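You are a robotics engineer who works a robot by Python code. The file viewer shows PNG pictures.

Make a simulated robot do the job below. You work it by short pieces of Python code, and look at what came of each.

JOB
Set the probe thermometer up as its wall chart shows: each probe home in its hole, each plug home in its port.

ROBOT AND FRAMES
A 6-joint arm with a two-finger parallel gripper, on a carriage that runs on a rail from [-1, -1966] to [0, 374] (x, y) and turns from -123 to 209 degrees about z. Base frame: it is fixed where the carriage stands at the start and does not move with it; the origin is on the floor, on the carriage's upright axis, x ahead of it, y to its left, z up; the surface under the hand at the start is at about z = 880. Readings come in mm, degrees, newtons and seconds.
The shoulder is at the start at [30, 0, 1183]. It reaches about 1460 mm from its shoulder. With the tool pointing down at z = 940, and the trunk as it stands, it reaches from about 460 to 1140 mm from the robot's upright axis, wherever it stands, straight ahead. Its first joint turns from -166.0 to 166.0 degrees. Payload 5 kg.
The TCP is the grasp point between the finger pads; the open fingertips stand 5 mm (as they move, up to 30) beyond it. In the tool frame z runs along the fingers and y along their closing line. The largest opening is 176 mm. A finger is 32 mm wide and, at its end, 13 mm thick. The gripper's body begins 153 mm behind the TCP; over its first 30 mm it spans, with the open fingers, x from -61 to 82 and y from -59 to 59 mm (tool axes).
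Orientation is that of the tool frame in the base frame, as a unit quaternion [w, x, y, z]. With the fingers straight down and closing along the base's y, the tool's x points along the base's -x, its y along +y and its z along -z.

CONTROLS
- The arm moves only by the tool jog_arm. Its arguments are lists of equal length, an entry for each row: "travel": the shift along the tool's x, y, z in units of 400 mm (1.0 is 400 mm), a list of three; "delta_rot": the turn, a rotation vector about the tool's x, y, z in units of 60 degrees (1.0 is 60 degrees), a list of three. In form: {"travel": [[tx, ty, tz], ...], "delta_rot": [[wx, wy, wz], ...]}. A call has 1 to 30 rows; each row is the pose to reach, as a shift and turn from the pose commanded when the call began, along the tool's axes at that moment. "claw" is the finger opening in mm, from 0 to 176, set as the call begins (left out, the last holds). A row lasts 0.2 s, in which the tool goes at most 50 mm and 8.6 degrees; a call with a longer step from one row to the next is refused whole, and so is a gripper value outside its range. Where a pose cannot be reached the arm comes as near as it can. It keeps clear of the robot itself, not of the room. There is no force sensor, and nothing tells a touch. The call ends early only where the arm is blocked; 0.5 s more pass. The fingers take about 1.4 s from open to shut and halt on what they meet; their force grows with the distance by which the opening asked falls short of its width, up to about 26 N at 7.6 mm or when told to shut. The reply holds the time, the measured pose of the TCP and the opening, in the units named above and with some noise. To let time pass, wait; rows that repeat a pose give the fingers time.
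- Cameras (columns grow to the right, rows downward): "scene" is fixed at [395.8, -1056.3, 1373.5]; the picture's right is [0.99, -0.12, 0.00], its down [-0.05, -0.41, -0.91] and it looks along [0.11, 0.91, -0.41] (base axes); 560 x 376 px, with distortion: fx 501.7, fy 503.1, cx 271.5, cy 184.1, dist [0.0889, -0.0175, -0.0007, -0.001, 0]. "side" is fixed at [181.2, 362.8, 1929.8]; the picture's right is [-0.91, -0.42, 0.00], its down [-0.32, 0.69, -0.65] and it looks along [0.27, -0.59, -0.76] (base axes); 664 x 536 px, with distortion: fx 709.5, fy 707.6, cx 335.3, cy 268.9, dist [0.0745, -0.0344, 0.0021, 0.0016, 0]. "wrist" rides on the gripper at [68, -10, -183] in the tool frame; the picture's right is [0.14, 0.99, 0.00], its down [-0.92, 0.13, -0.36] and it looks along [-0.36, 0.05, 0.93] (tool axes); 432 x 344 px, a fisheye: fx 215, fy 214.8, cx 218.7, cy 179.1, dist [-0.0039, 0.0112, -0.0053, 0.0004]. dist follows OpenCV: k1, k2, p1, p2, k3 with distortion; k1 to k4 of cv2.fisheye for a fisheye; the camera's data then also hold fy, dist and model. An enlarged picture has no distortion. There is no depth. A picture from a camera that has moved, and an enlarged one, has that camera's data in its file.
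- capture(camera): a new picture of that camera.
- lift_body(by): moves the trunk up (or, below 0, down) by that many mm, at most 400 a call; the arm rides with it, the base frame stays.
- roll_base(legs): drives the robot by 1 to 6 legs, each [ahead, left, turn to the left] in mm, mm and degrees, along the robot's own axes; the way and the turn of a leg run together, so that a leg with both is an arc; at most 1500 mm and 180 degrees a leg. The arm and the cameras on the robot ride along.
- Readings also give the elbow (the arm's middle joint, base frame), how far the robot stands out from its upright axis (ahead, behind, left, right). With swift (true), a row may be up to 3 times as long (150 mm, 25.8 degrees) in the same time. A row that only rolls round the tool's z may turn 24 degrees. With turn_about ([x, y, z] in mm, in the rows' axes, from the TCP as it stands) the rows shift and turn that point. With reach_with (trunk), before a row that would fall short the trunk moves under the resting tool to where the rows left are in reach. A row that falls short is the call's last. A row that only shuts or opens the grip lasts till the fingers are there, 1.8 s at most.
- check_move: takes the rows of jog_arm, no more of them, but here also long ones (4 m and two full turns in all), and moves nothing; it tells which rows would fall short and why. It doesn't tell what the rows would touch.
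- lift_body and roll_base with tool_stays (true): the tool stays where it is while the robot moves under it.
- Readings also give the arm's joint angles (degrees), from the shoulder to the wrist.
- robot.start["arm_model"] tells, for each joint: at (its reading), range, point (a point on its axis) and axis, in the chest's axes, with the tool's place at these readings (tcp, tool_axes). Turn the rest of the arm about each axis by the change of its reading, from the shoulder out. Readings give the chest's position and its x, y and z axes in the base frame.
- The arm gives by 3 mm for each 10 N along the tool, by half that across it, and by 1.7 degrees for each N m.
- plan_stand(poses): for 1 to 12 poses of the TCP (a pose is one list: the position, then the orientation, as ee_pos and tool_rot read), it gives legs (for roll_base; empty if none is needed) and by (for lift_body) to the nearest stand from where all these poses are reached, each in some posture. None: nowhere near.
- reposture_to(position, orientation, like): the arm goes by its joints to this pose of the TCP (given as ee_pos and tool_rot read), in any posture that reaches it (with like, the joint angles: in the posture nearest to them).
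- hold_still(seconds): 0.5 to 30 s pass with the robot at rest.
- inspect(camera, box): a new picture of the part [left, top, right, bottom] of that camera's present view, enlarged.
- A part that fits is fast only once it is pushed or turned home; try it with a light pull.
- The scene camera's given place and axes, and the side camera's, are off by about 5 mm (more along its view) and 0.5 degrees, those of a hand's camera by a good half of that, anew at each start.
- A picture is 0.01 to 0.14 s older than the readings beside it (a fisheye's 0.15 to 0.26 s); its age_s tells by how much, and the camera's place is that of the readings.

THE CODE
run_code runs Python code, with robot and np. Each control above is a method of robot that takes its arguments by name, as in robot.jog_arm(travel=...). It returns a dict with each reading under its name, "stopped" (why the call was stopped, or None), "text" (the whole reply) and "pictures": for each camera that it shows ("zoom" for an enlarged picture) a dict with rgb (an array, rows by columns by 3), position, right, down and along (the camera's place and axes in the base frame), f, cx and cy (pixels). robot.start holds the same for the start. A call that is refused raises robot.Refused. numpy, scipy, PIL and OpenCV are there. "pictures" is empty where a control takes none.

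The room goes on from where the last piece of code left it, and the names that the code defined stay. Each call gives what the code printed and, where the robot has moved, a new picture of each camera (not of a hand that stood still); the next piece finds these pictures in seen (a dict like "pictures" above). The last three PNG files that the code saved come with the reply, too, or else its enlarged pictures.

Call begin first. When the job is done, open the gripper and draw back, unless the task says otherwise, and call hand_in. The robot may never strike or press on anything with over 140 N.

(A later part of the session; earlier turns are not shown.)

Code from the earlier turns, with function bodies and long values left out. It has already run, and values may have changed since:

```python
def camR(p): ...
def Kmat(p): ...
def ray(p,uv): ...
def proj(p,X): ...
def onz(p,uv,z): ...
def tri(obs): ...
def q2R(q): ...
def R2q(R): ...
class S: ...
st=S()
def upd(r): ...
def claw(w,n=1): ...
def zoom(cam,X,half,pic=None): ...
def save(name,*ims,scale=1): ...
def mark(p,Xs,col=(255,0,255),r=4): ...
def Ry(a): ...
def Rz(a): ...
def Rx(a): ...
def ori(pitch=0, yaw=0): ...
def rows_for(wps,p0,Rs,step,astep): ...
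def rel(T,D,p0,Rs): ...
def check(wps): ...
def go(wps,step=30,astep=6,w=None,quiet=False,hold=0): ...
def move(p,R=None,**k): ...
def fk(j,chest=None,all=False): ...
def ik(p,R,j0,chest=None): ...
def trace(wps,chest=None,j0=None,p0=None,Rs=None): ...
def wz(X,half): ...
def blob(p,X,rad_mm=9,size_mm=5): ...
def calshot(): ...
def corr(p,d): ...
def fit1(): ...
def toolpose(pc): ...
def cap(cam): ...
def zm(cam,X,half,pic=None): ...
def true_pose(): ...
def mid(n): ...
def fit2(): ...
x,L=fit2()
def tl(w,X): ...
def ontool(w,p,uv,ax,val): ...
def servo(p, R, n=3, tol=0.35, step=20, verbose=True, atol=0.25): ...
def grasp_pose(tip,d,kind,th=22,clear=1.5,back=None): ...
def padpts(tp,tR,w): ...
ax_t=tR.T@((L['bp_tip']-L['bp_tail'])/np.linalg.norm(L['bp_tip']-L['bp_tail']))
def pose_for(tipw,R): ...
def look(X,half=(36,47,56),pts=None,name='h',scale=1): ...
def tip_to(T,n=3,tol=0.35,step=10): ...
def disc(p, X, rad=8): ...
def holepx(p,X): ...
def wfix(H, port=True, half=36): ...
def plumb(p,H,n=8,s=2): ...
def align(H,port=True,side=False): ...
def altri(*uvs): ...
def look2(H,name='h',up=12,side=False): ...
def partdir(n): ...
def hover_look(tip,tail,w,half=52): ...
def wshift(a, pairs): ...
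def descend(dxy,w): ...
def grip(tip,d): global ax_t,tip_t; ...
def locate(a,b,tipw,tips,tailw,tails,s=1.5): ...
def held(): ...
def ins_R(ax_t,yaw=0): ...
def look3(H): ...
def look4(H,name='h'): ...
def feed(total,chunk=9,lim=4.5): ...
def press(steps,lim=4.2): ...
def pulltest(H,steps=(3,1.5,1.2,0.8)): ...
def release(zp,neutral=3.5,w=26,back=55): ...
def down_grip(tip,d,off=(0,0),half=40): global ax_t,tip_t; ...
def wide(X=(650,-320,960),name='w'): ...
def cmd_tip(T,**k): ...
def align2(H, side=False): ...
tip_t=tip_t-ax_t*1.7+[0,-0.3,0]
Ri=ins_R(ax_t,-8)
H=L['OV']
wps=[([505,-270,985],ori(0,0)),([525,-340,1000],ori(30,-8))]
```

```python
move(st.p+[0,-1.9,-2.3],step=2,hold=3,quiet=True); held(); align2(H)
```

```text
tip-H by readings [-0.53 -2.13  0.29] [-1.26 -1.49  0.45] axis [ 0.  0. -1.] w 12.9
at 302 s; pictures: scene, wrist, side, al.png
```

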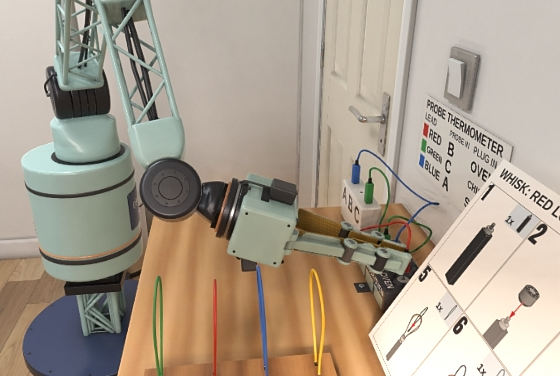

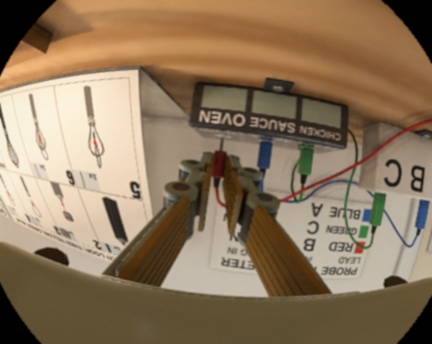

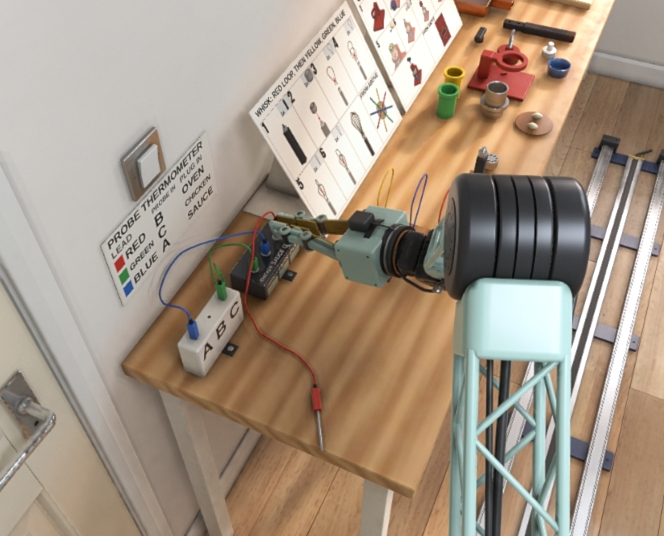

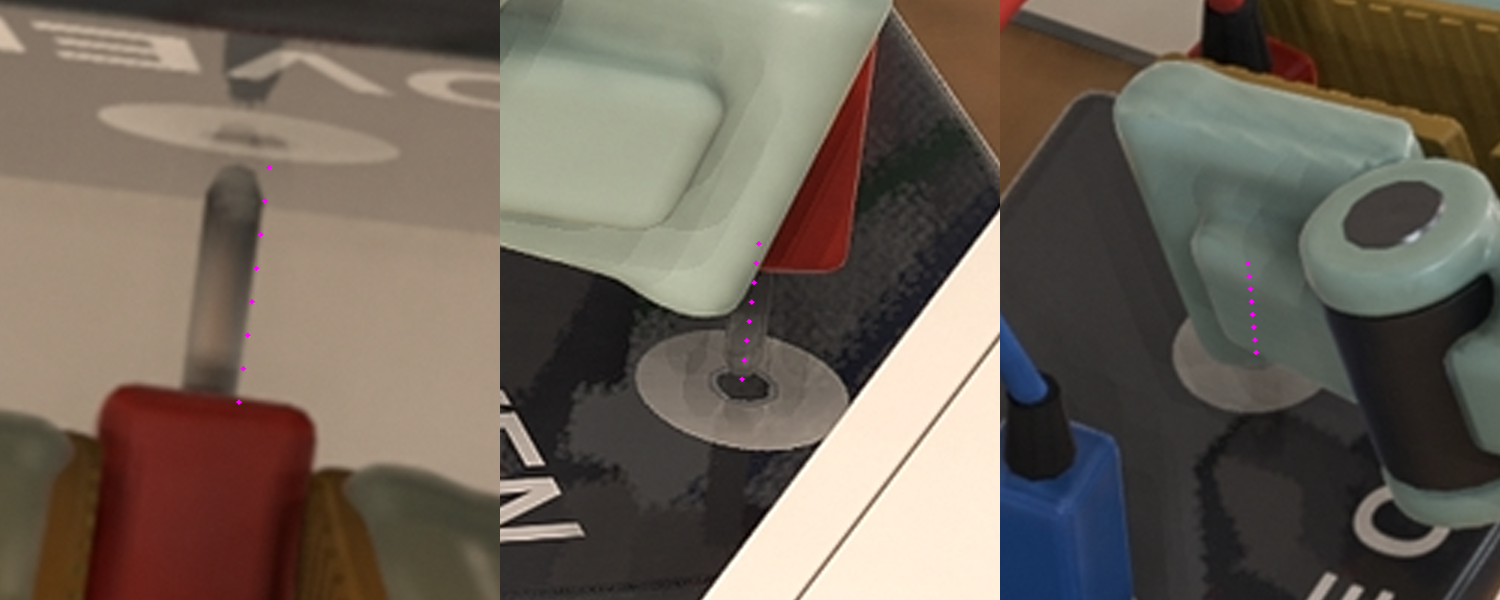

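```python
move(st.p+[0.2,0.3,-7],step=2,hold=2); _=look2(H,up=8)
```

```text
at [ 644.2 -437.7  961.5] err [ 0.37 -0.36 -0.19] aerr [ 0.18 -0.38 -0.08] w 12.9 j [68.3, 48.8, 0.0, 98.8, 106.0, 59.5, -147.0]
tip-H [ 0.69 -0.96 -5.79] true-cmd [ 0.26 -0.42  0.38] read-cmd [ 0.37 -0.36 -0.19] axis [ 0.01  0.   -1.  ] w 12.9
at 303 s; pictures: scene, wrist, side, h.png
```

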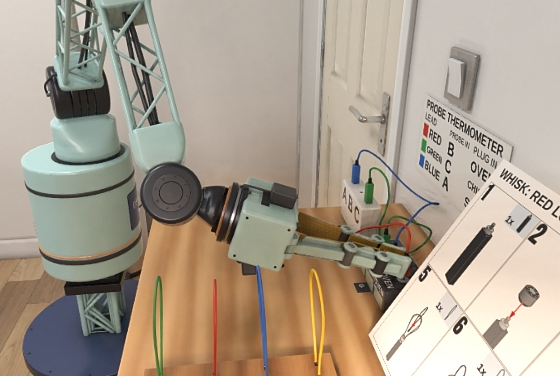

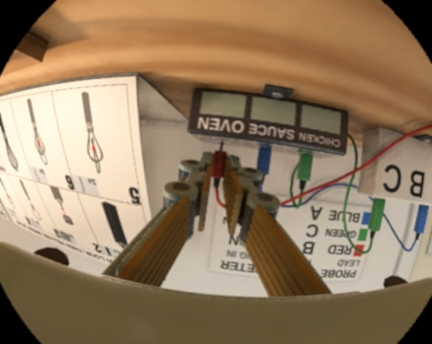

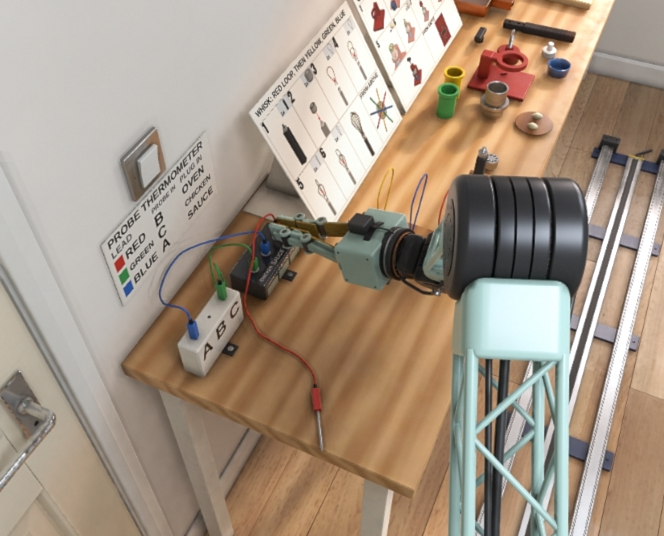

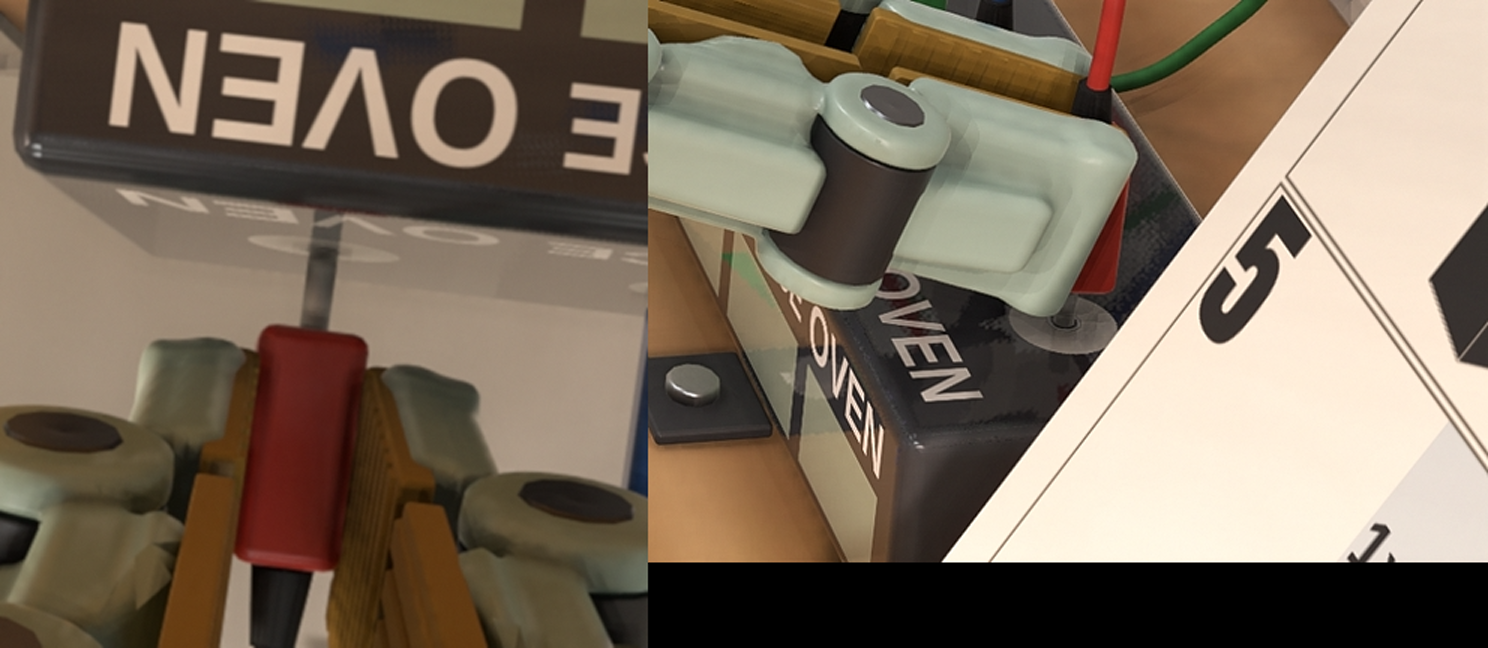

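```python
press([4,3,2,1.5,1.5,1.5],lim=5.5); _=look2(H,up=8)
```

```text
cmd z 957.7 z 958.6 give [-0.53 -1.33  0.89] w 12.9
cmd z 954.7 z 957.3 give [-0.26 -0.5   2.63] w 12.9
cmd z 952.7 z 956.4 give [-0.69 -0.22  3.69] w 12.9
cmd z 951.2 z 955.8 give [-0.7  -0.42  4.61] w 12.9
cmd z 949.7 z 952.0 give [-0.61 -0.01  2.26] w 12.9
cmd z 948.2 z 951.7 give [-0.56 -0.05  3.52] w 12.9
tip-H [  0.06  -0.75 -15.53] true-cmd [-0.68 -0.15  3.94] read-cmd [-0.43  0.04  3.11] axis [ 0.01 -0.   -1.  ] w 12.9
at 308 s; pictures: scene, wrist, side, h.png
```

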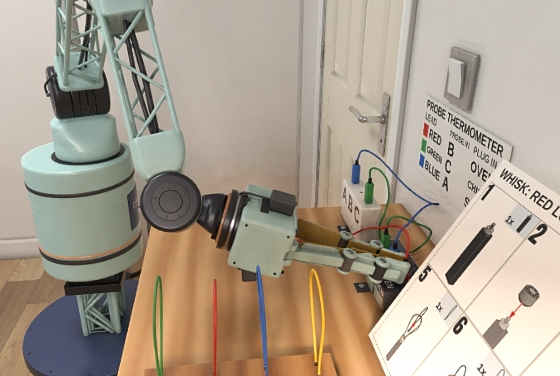

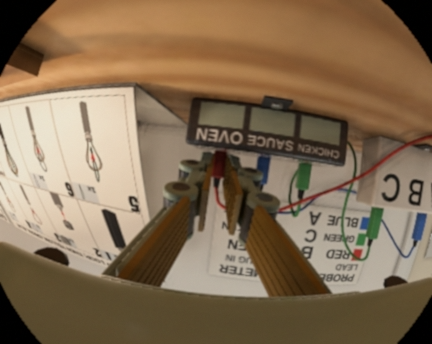

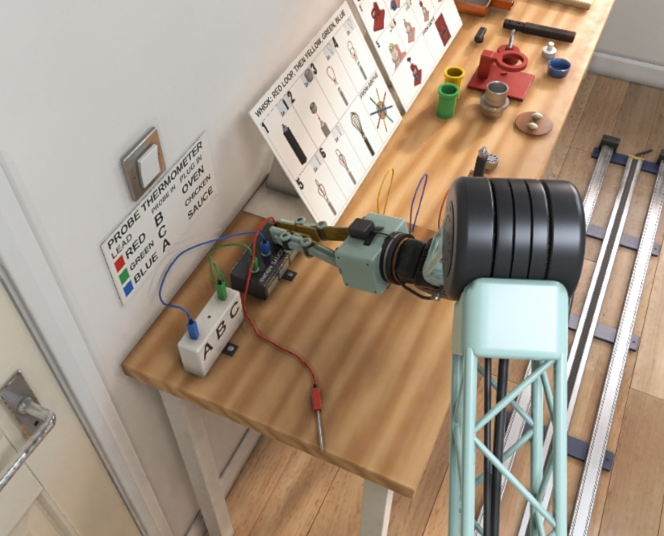

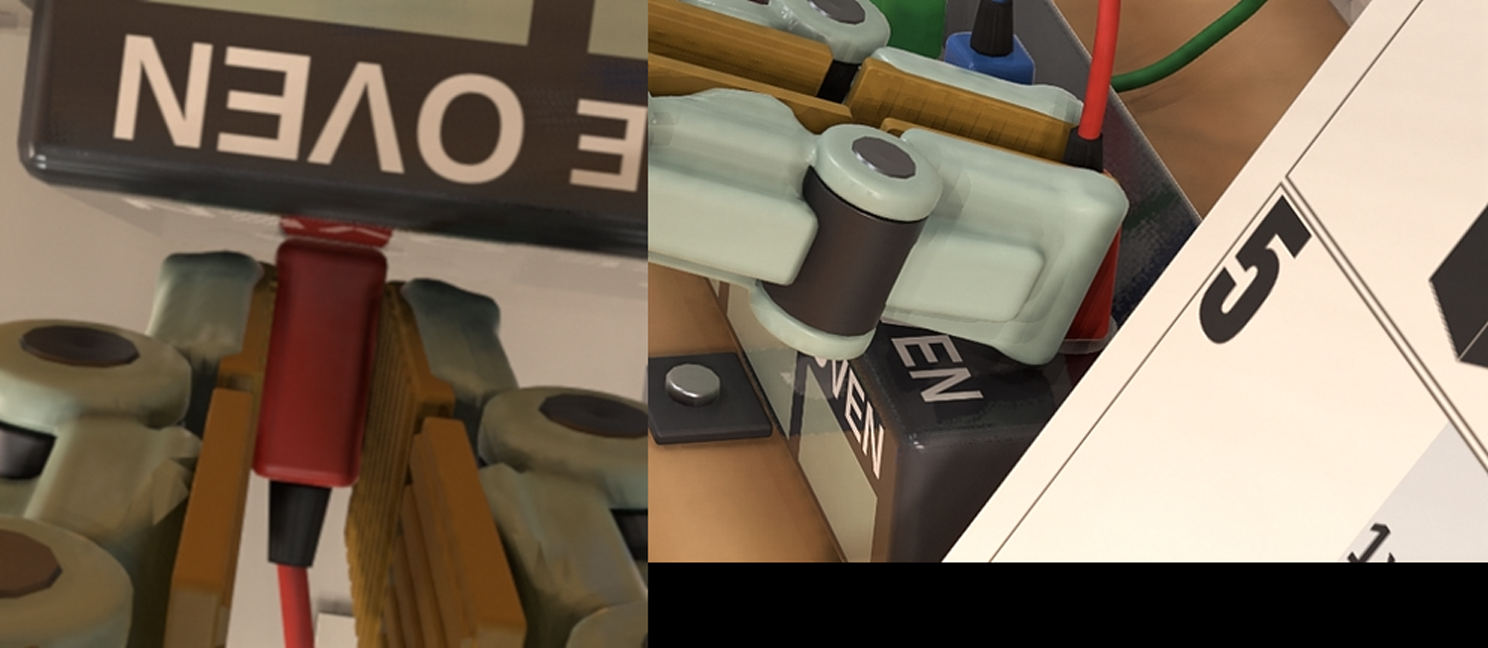

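```python
press([1.3],lim=6); zp=pulltest(H,steps=(3,1.8,1.2,0.8))
```

```text
cmd z 946.9 z 951.8 give [-0.73 -0.71  4.88] w 12.9
3.0 z 952.4 give [ 0.13 -0.14  2.56]
4.8 z 952.2 give [ 0.02 -0.14  0.49]
6.0 z 952.5 give [ 0.2  -0.45 -0.35]
6.8 z 952.5 give [ 0.2  -0.42 -1.21]
at 312 s; pictures: scene, wrist, side, pull.png
```

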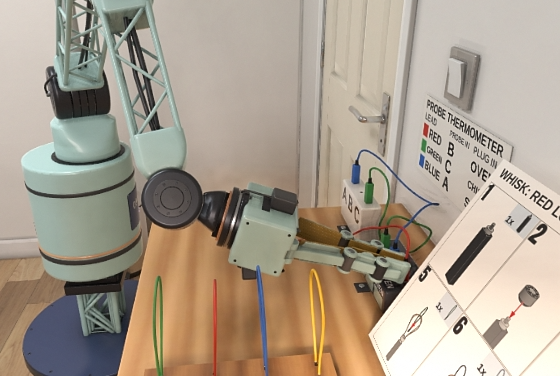

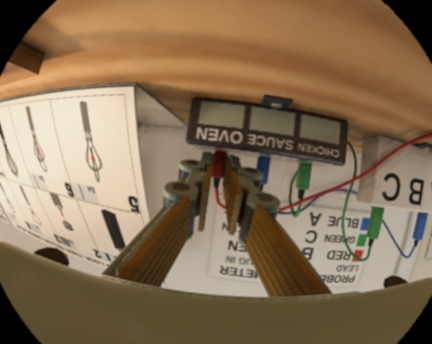

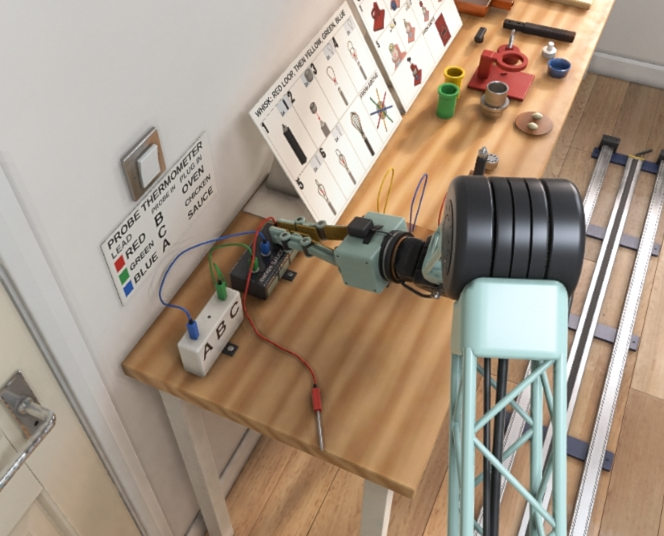

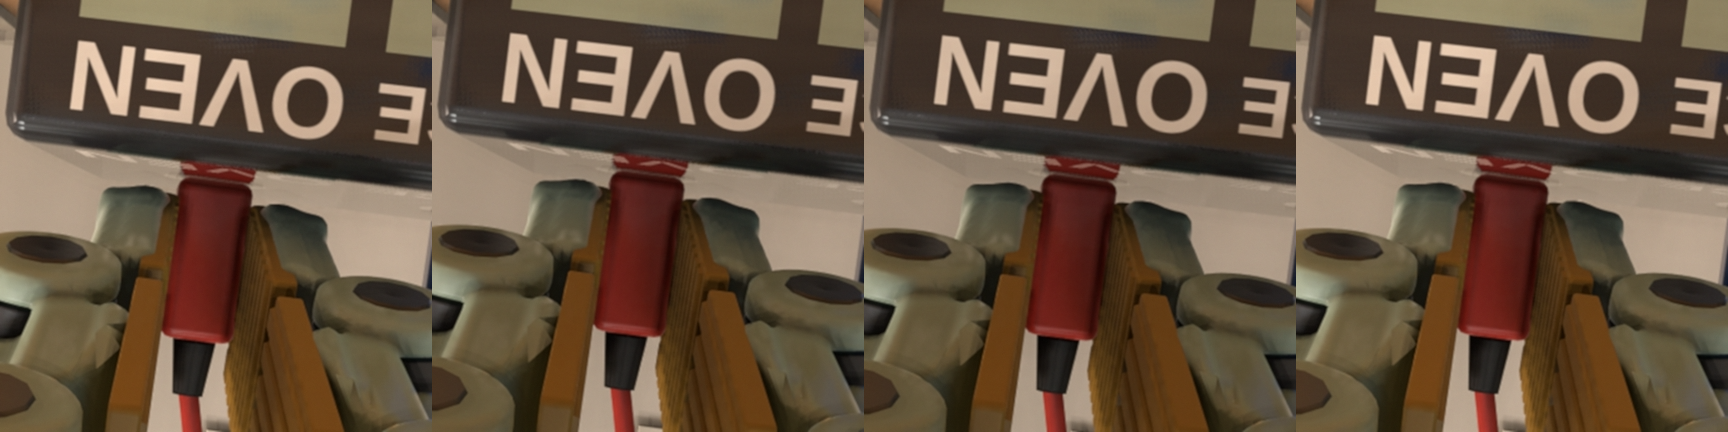

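```python
release(zp+1.5,neutral=3.3,w=24); _=look2(H,side=True,up=15,name='rel')
go([([540,-400,1050],ori(45,-8)),([490,-330,1060],ori(15,-15))],step=20,astep=5,w=40,hold=2)
X=np.array([450,-145,888.]); a=zm('side',X,56); b=zm('scene',X,47); save('h',a,b)
```

```text
at [ 593.4 -428.8  972.2] err [ 1.42  1.26 -1.33] aerr [ 0.2  -0.22 -0.08] w 24.1 j [71.5, 46.6, 0.0, 102.5, 103.8, 61.4, -148.2]
tip-H [-51.36   7.04   5.85] true-cmd [0.12 0.26 0.22] read-cmd [ 1.42  1.26 -1.33] axis [ 0.  0. -1.] w 24.1
at [ 489.2 -331.2 1059. ] err [-0.8 -1.2 -1. ] aerr [ 0.12 -0.2  -0.16] w 39.6 j [60.6, 27.9, 0.0, 94.4, 14.6, 48.1, -54.4]
at 321 s; pictures: scene, wrist, side, rel.png, h.png
```

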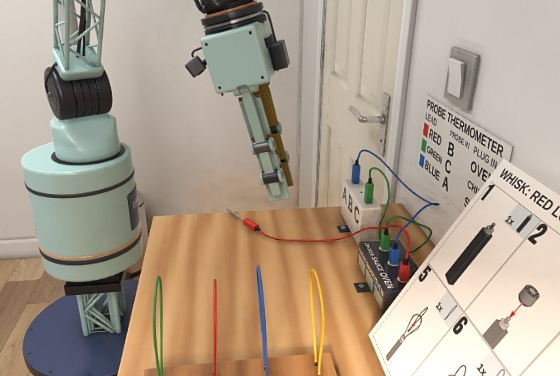

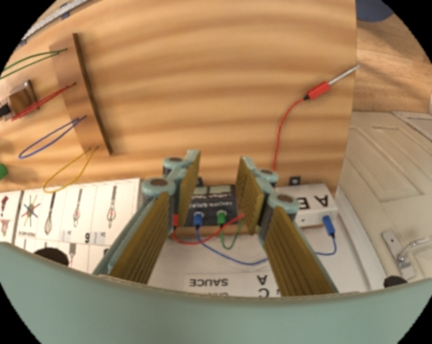

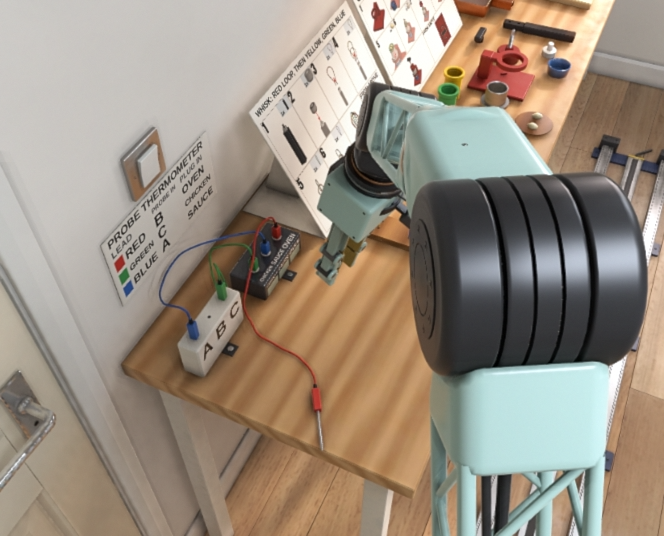

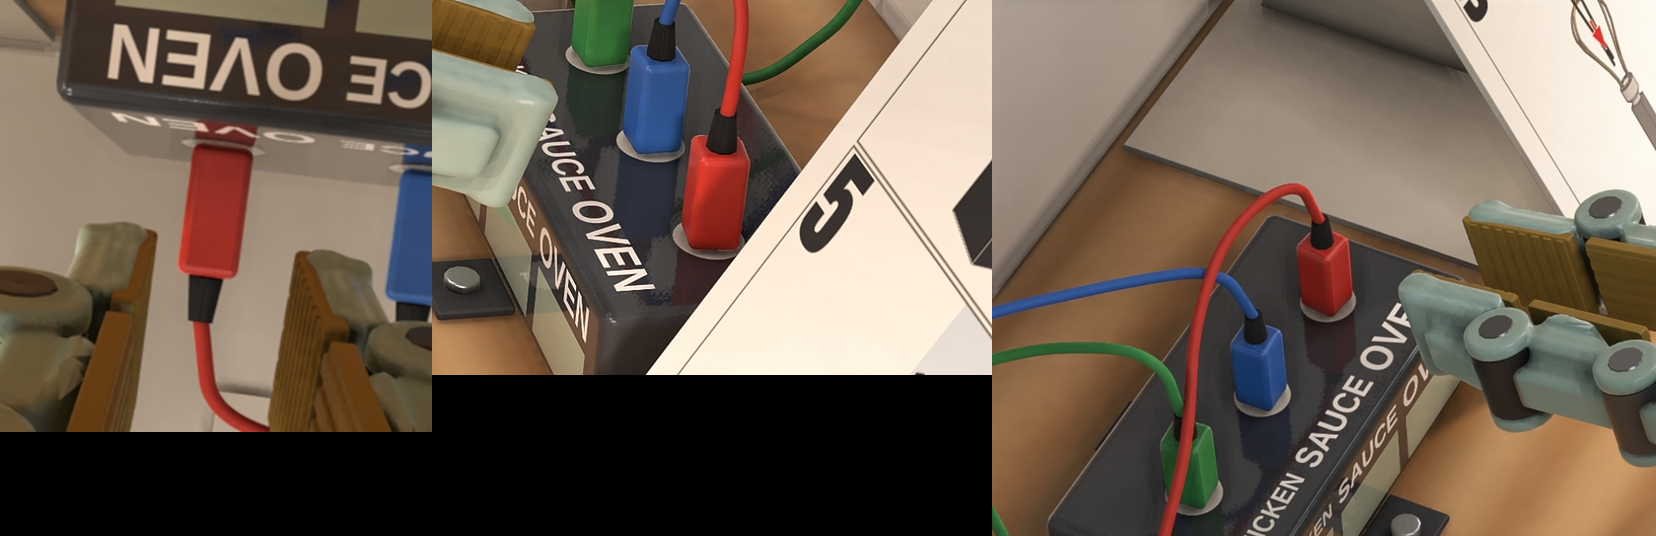

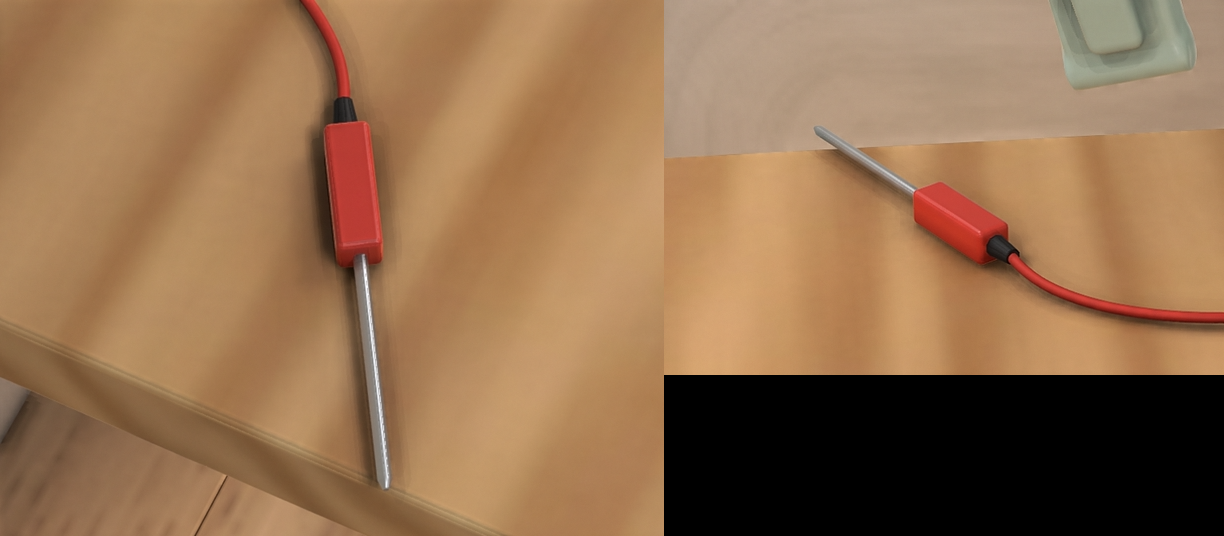

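```python
X1,e1=tri([(a,(386,489)),(b,(815-664,127))]); X2,e2=tri([(a,(344,99)),(b,(1014-664,256))]); print(X1,e1,X2,e2,np.linalg.norm(X1-X2))
L['rpr_tip'],L['rpr_tail']=X1,X2; d=partdir('rpr'); print(np.degrees(np.arctan2(-d[1],-d[0])))
gp,gR=grasp_pose(L['rpr_tip'],d,'probe',th=12,clear=0.2,back=4)
wps=[([470,-220,1030],ori(0,-40)),(gp+[0,0,80],gR),(gp+[0,0,25],gR)]
Ri=ori(78,2)
check(wps+[(gp,gR),([500,-220,1020],ori(0,-30)),([530,-240,1090],ori(40,-5)),([590,-230,1110],Ri),([647,-200,1075],Ri),([647,-200,980],Ri)])
go(wps,w=26,step=18,astep=5,hold=2)
a,b=hover_look(L['rpr_tip'],L['rpr_tail'],26,half=58); tp,tR=toolpose(a); print(tp-gp,st.mp-gp)
```

```text
[408.42 -92.33 888.38] [0.24, 0.24] [ 470.24 -195.36  888.6 ] [0.32, 0.32] 120.150186471586
-59.03434975990822
every row is in reach
at [ 457.5 -176.4  935.7] err [ 1.05 -0.92 -0.47] aerr [ 0.2  -0.25  0.1 ] w 25.9 j [52.2, 32.7, 0.0, 102.4, 2.0, 56.9, 5.5]
[ 0.17 -1.33 23.23] [ 1.05 -0.92 24.53]
at 325 s; pictures: scene, wrist, side, h.png
```

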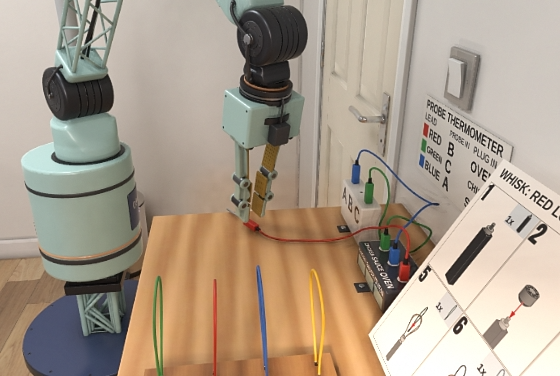

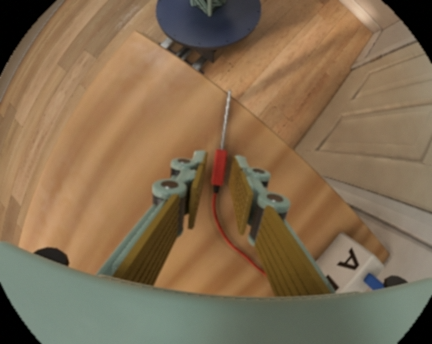

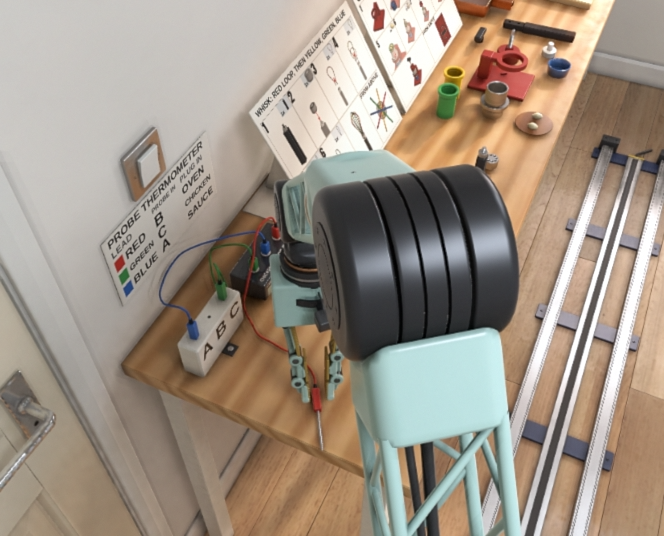

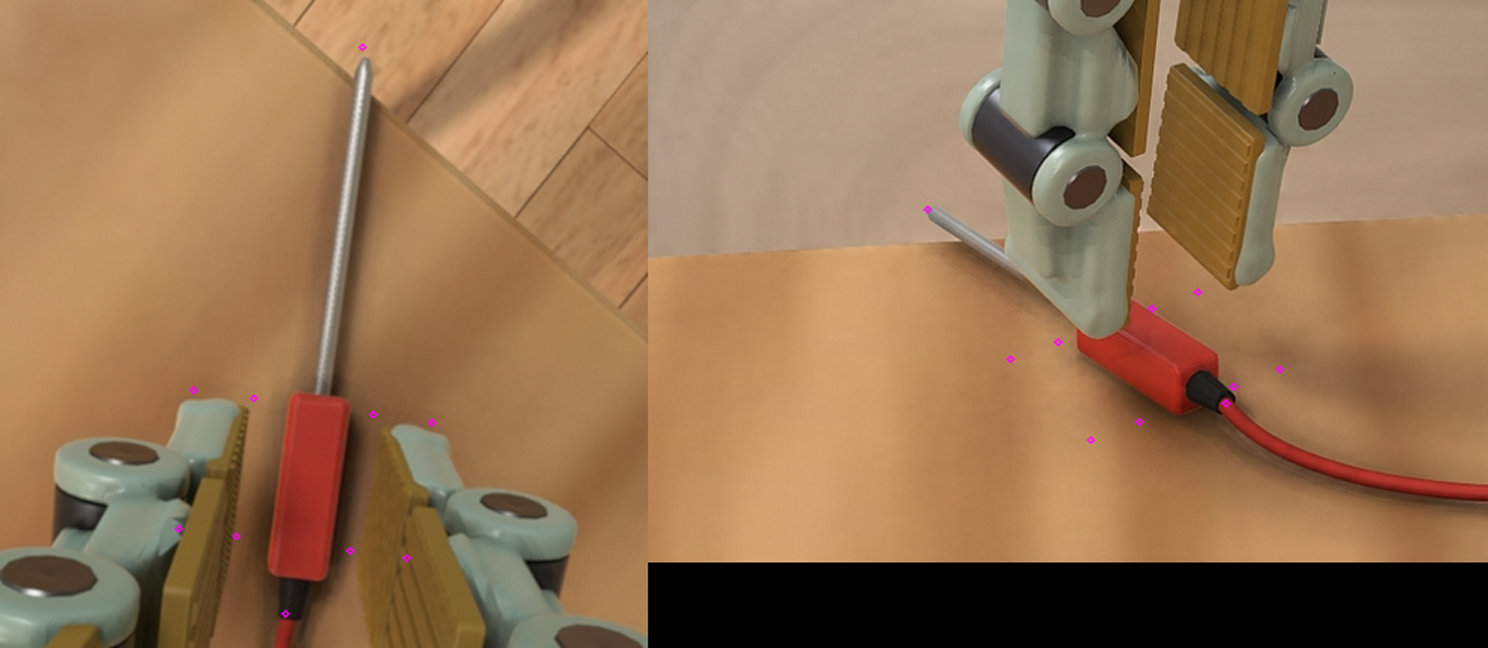

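```python
down_grip(L['rpr_tip'],partdir('rpr')*[1,1,0],off=(0.3,-0.3),half=56)
```

```text
true-gp [ 0.71 -0.79  5.32] read-gp [ 1.15 -1.02  5.93]
true-gp [-0.51 -0.83  0.54] read-gp [ 1.45 -0.22  0.93]
17 17.0
11 13.4
4 12.7
true-gp [-1.25 -0.95 -0.28]
w 12.7 [89.26  1.4  42.32] [0.98 0.   0.21]
w 12.7
w 12.7
at 332 s; pictures: scene, wrist, side, g.png
```

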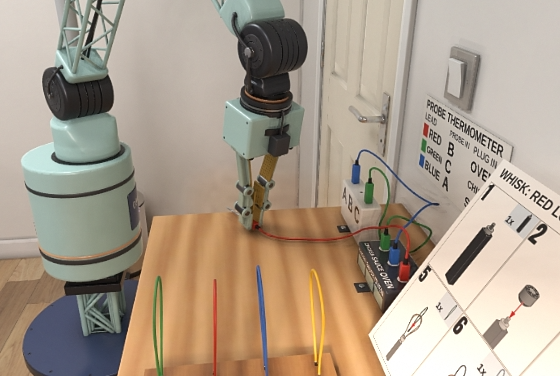

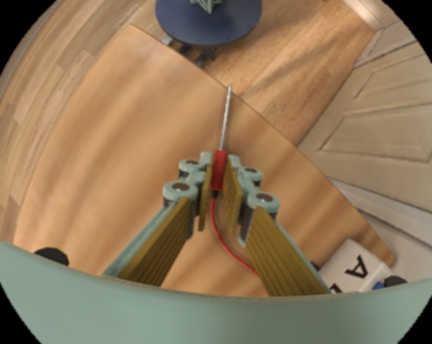

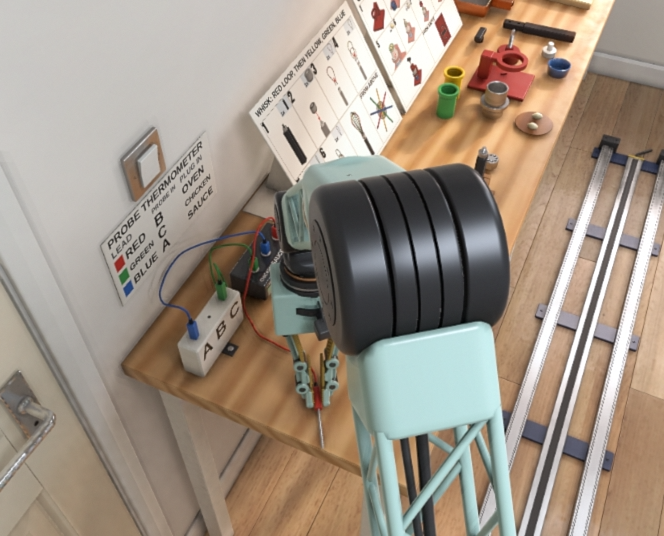

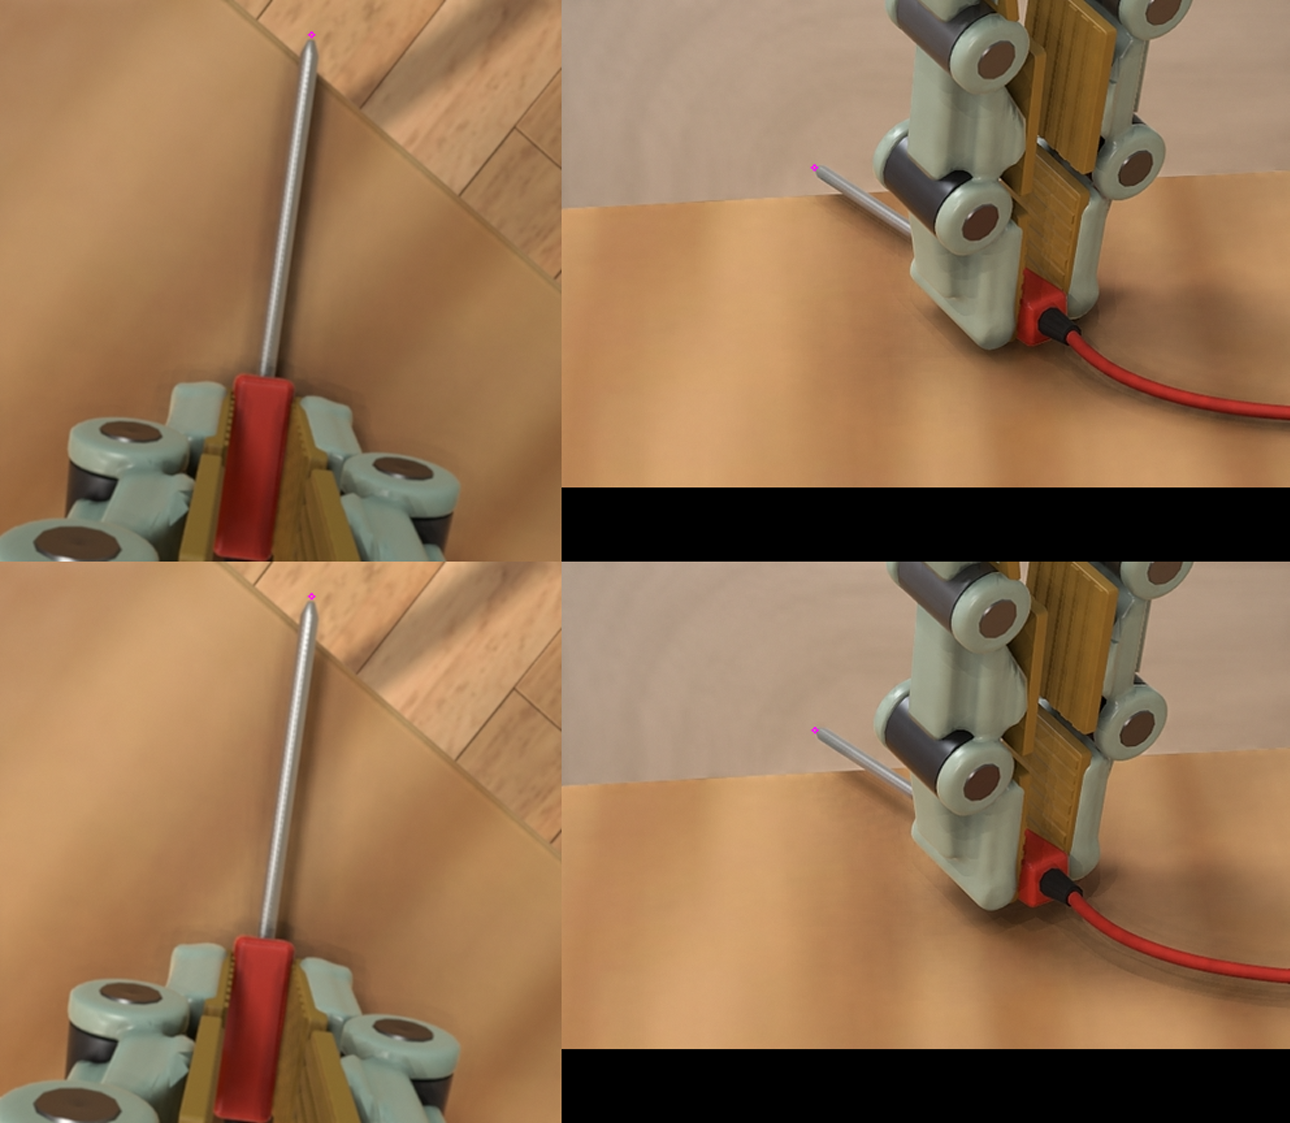

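```python
tip_t=tip_t-ax_t*0.9
go([(st.p+[2,-3,12],st.R)],step=4,hold=2,quiet=True); held()
go([(st.p+[10,-15,30],st.R)],step=10,quiet=True); held()
Ri=ins_R(ax_t,2); H=L['B']
wps=[([505,-240,1020],ori(0,-30)),([535,-255,1090],ori(42,-5)),(pose_for([610,-235,1015],Ri),Ri)]
check(wps+[(pose_for(H+[0,0,25],Ri),Ri),(pose_for(H+[0,0,-77],Ri),Ri)])
go(wps,step=15,astep=4,hold=2); held(); wide((650,-290,1020))
```

```text
every row is in reach
at [ 587.9 -237.7 1110.5] err [ 0.37 -0.51  0.22] aerr [0.13 0.09 0.02] w 12.7 j [69.1, 31.7, 0.0, 118.9, 100.4, 70.2, -150.1]
at 342 s; pictures: scene, wrist, side, w.png
```

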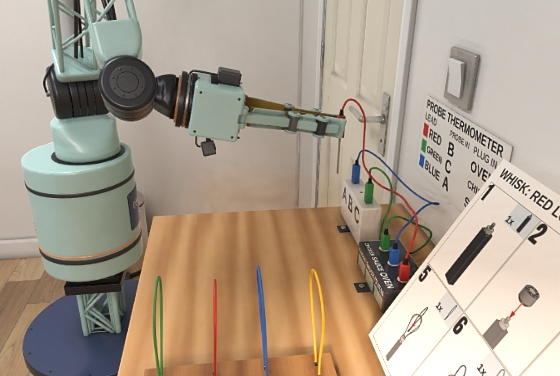

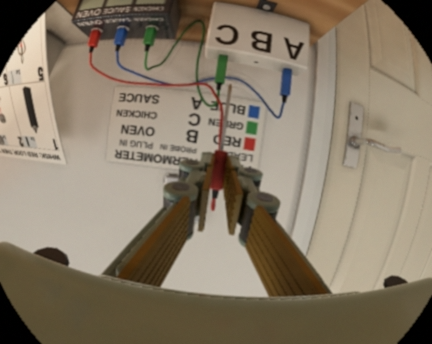

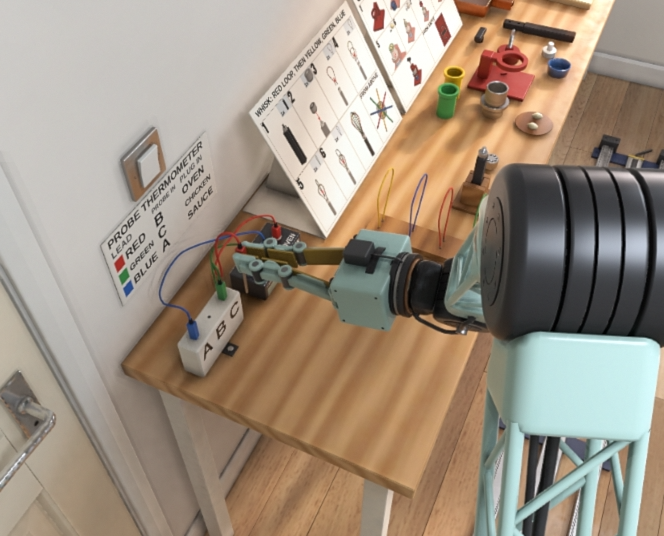

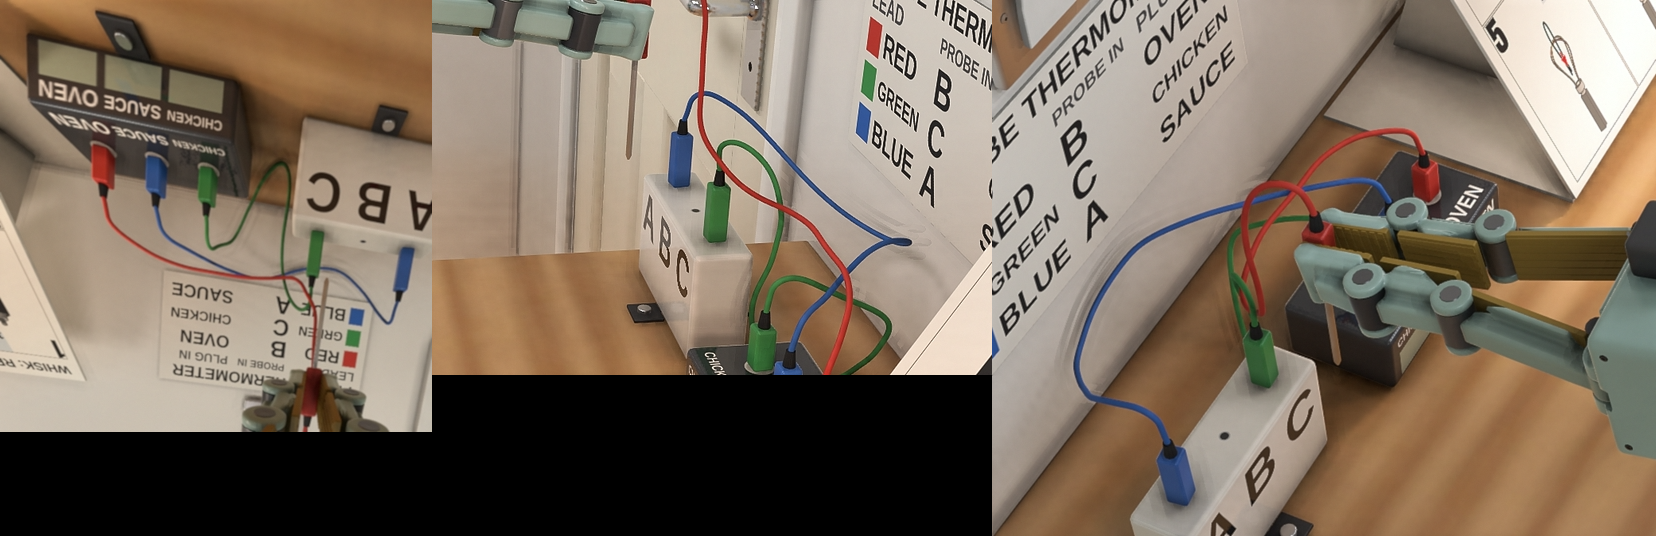

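```python
wps=[(pose_for([615,-238,1062],Ri),Ri),(pose_for([700,-235,1062],Ri),Ri),(pose_for([697,-205,1040],Ri),Ri)]
check(wps); go(wps,step=10,hold=3); held(); wide((690,-260,1050))
```

```text
every row is in reach
at [ 674.4 -208.5 1135.4] err [-0.13 -1.31  0.12] aerr [ 0.15 -0.16  0.18] w 12.7 j [61.1, 30.5, 0.0, 116.8, 106.5, 65.7, -147.9]
at 346 s; pictures: scene, wrist, side, w.png
```

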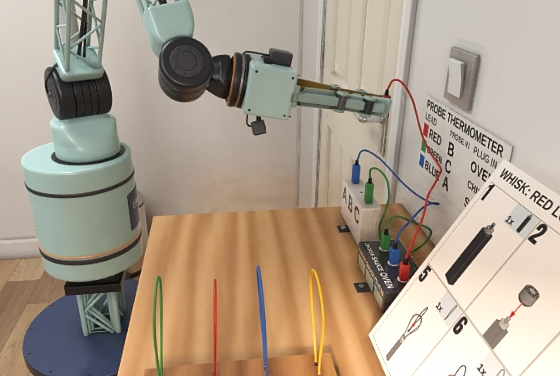

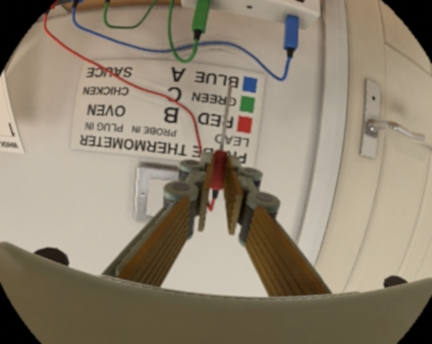

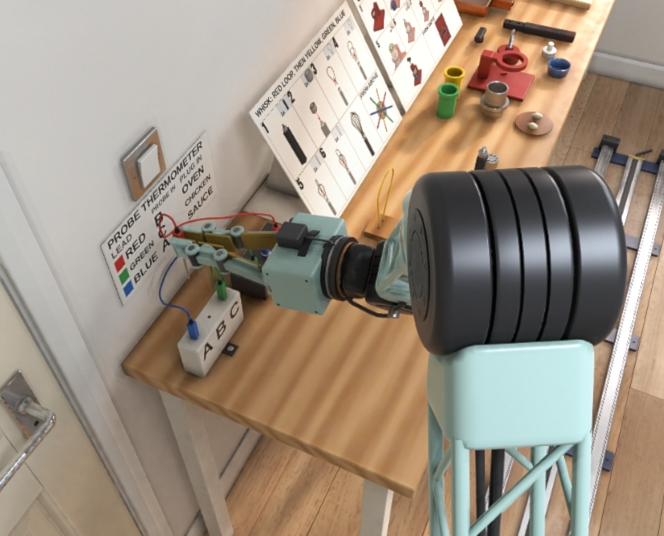

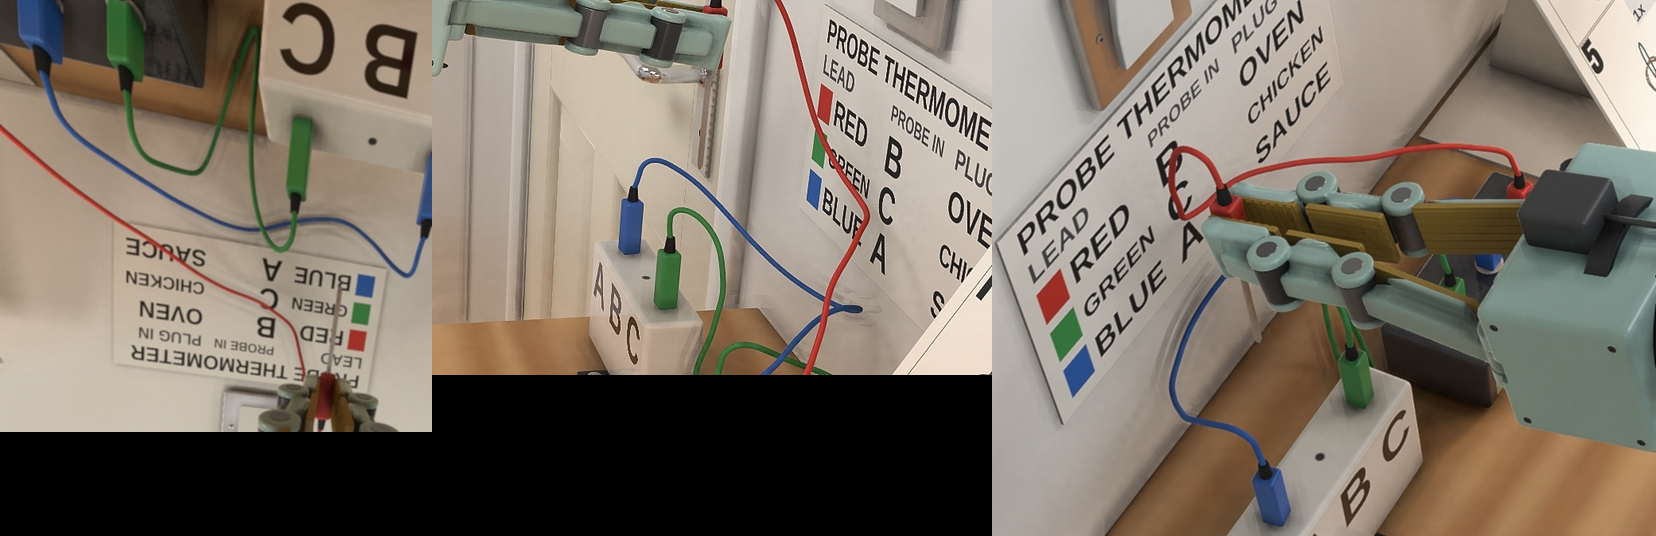

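```python
go([(pose_for([680,-201,1005],Ri),Ri),(pose_for(H+[0,0,12],Ri),Ri)],step=8,hold=3); held(); a,b,c,tp,tR=look3(H)
```

```text
at [ 646.1 -202.6 1069.5] err [-0.22 -0.26  0.59] aerr [ 0.23 -0.32  0.1 ] w 12.7 j [63.1, 34.7, 0.0, 120.8, 107.9, 69.1, -156.1]
tip-H [ 1.3  -0.93 14.  ] off [ 0.46 -1.45  0.88]
at 349 s; pictures: scene, wrist, side, h.png
```

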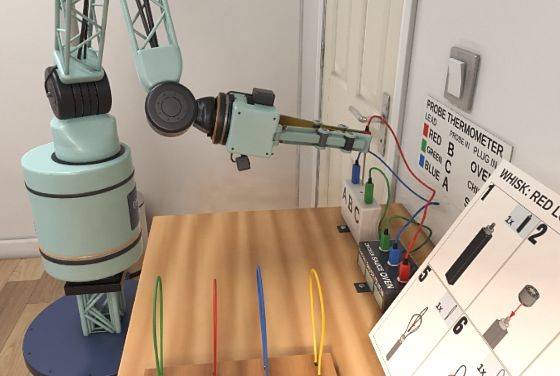

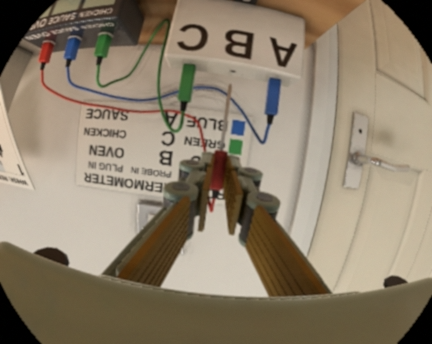

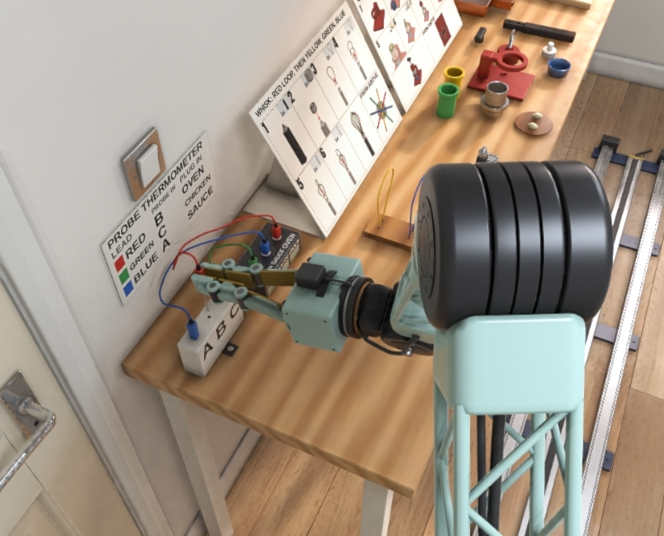

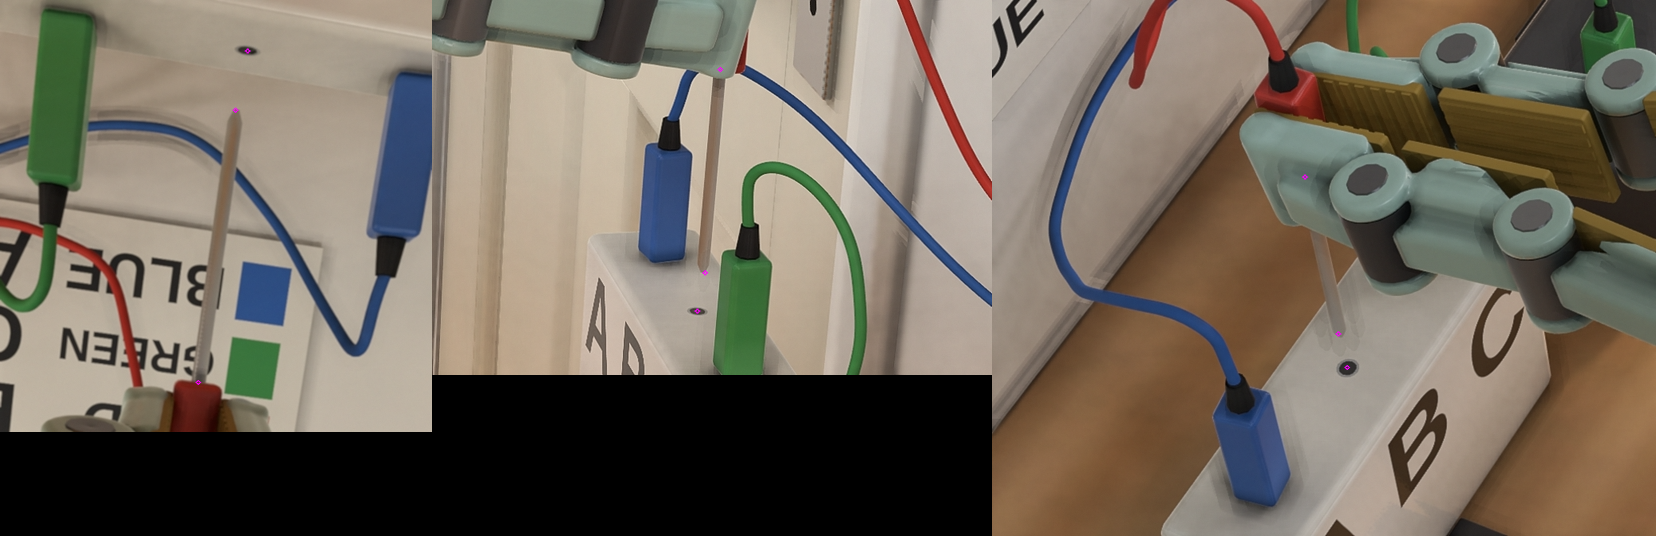

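```python
move(st.p+[-0.9,0.9,-11],step=4,hold=3,quiet=True); align2(H)
```

```text
tip-H by readings [-1.05  1.17  3.36] [-0.87 -0.17  1.1 ] axis [ 0.  0. -1.] w 12.7
at 350 s; pictures: scene, wrist, side, al.png
```

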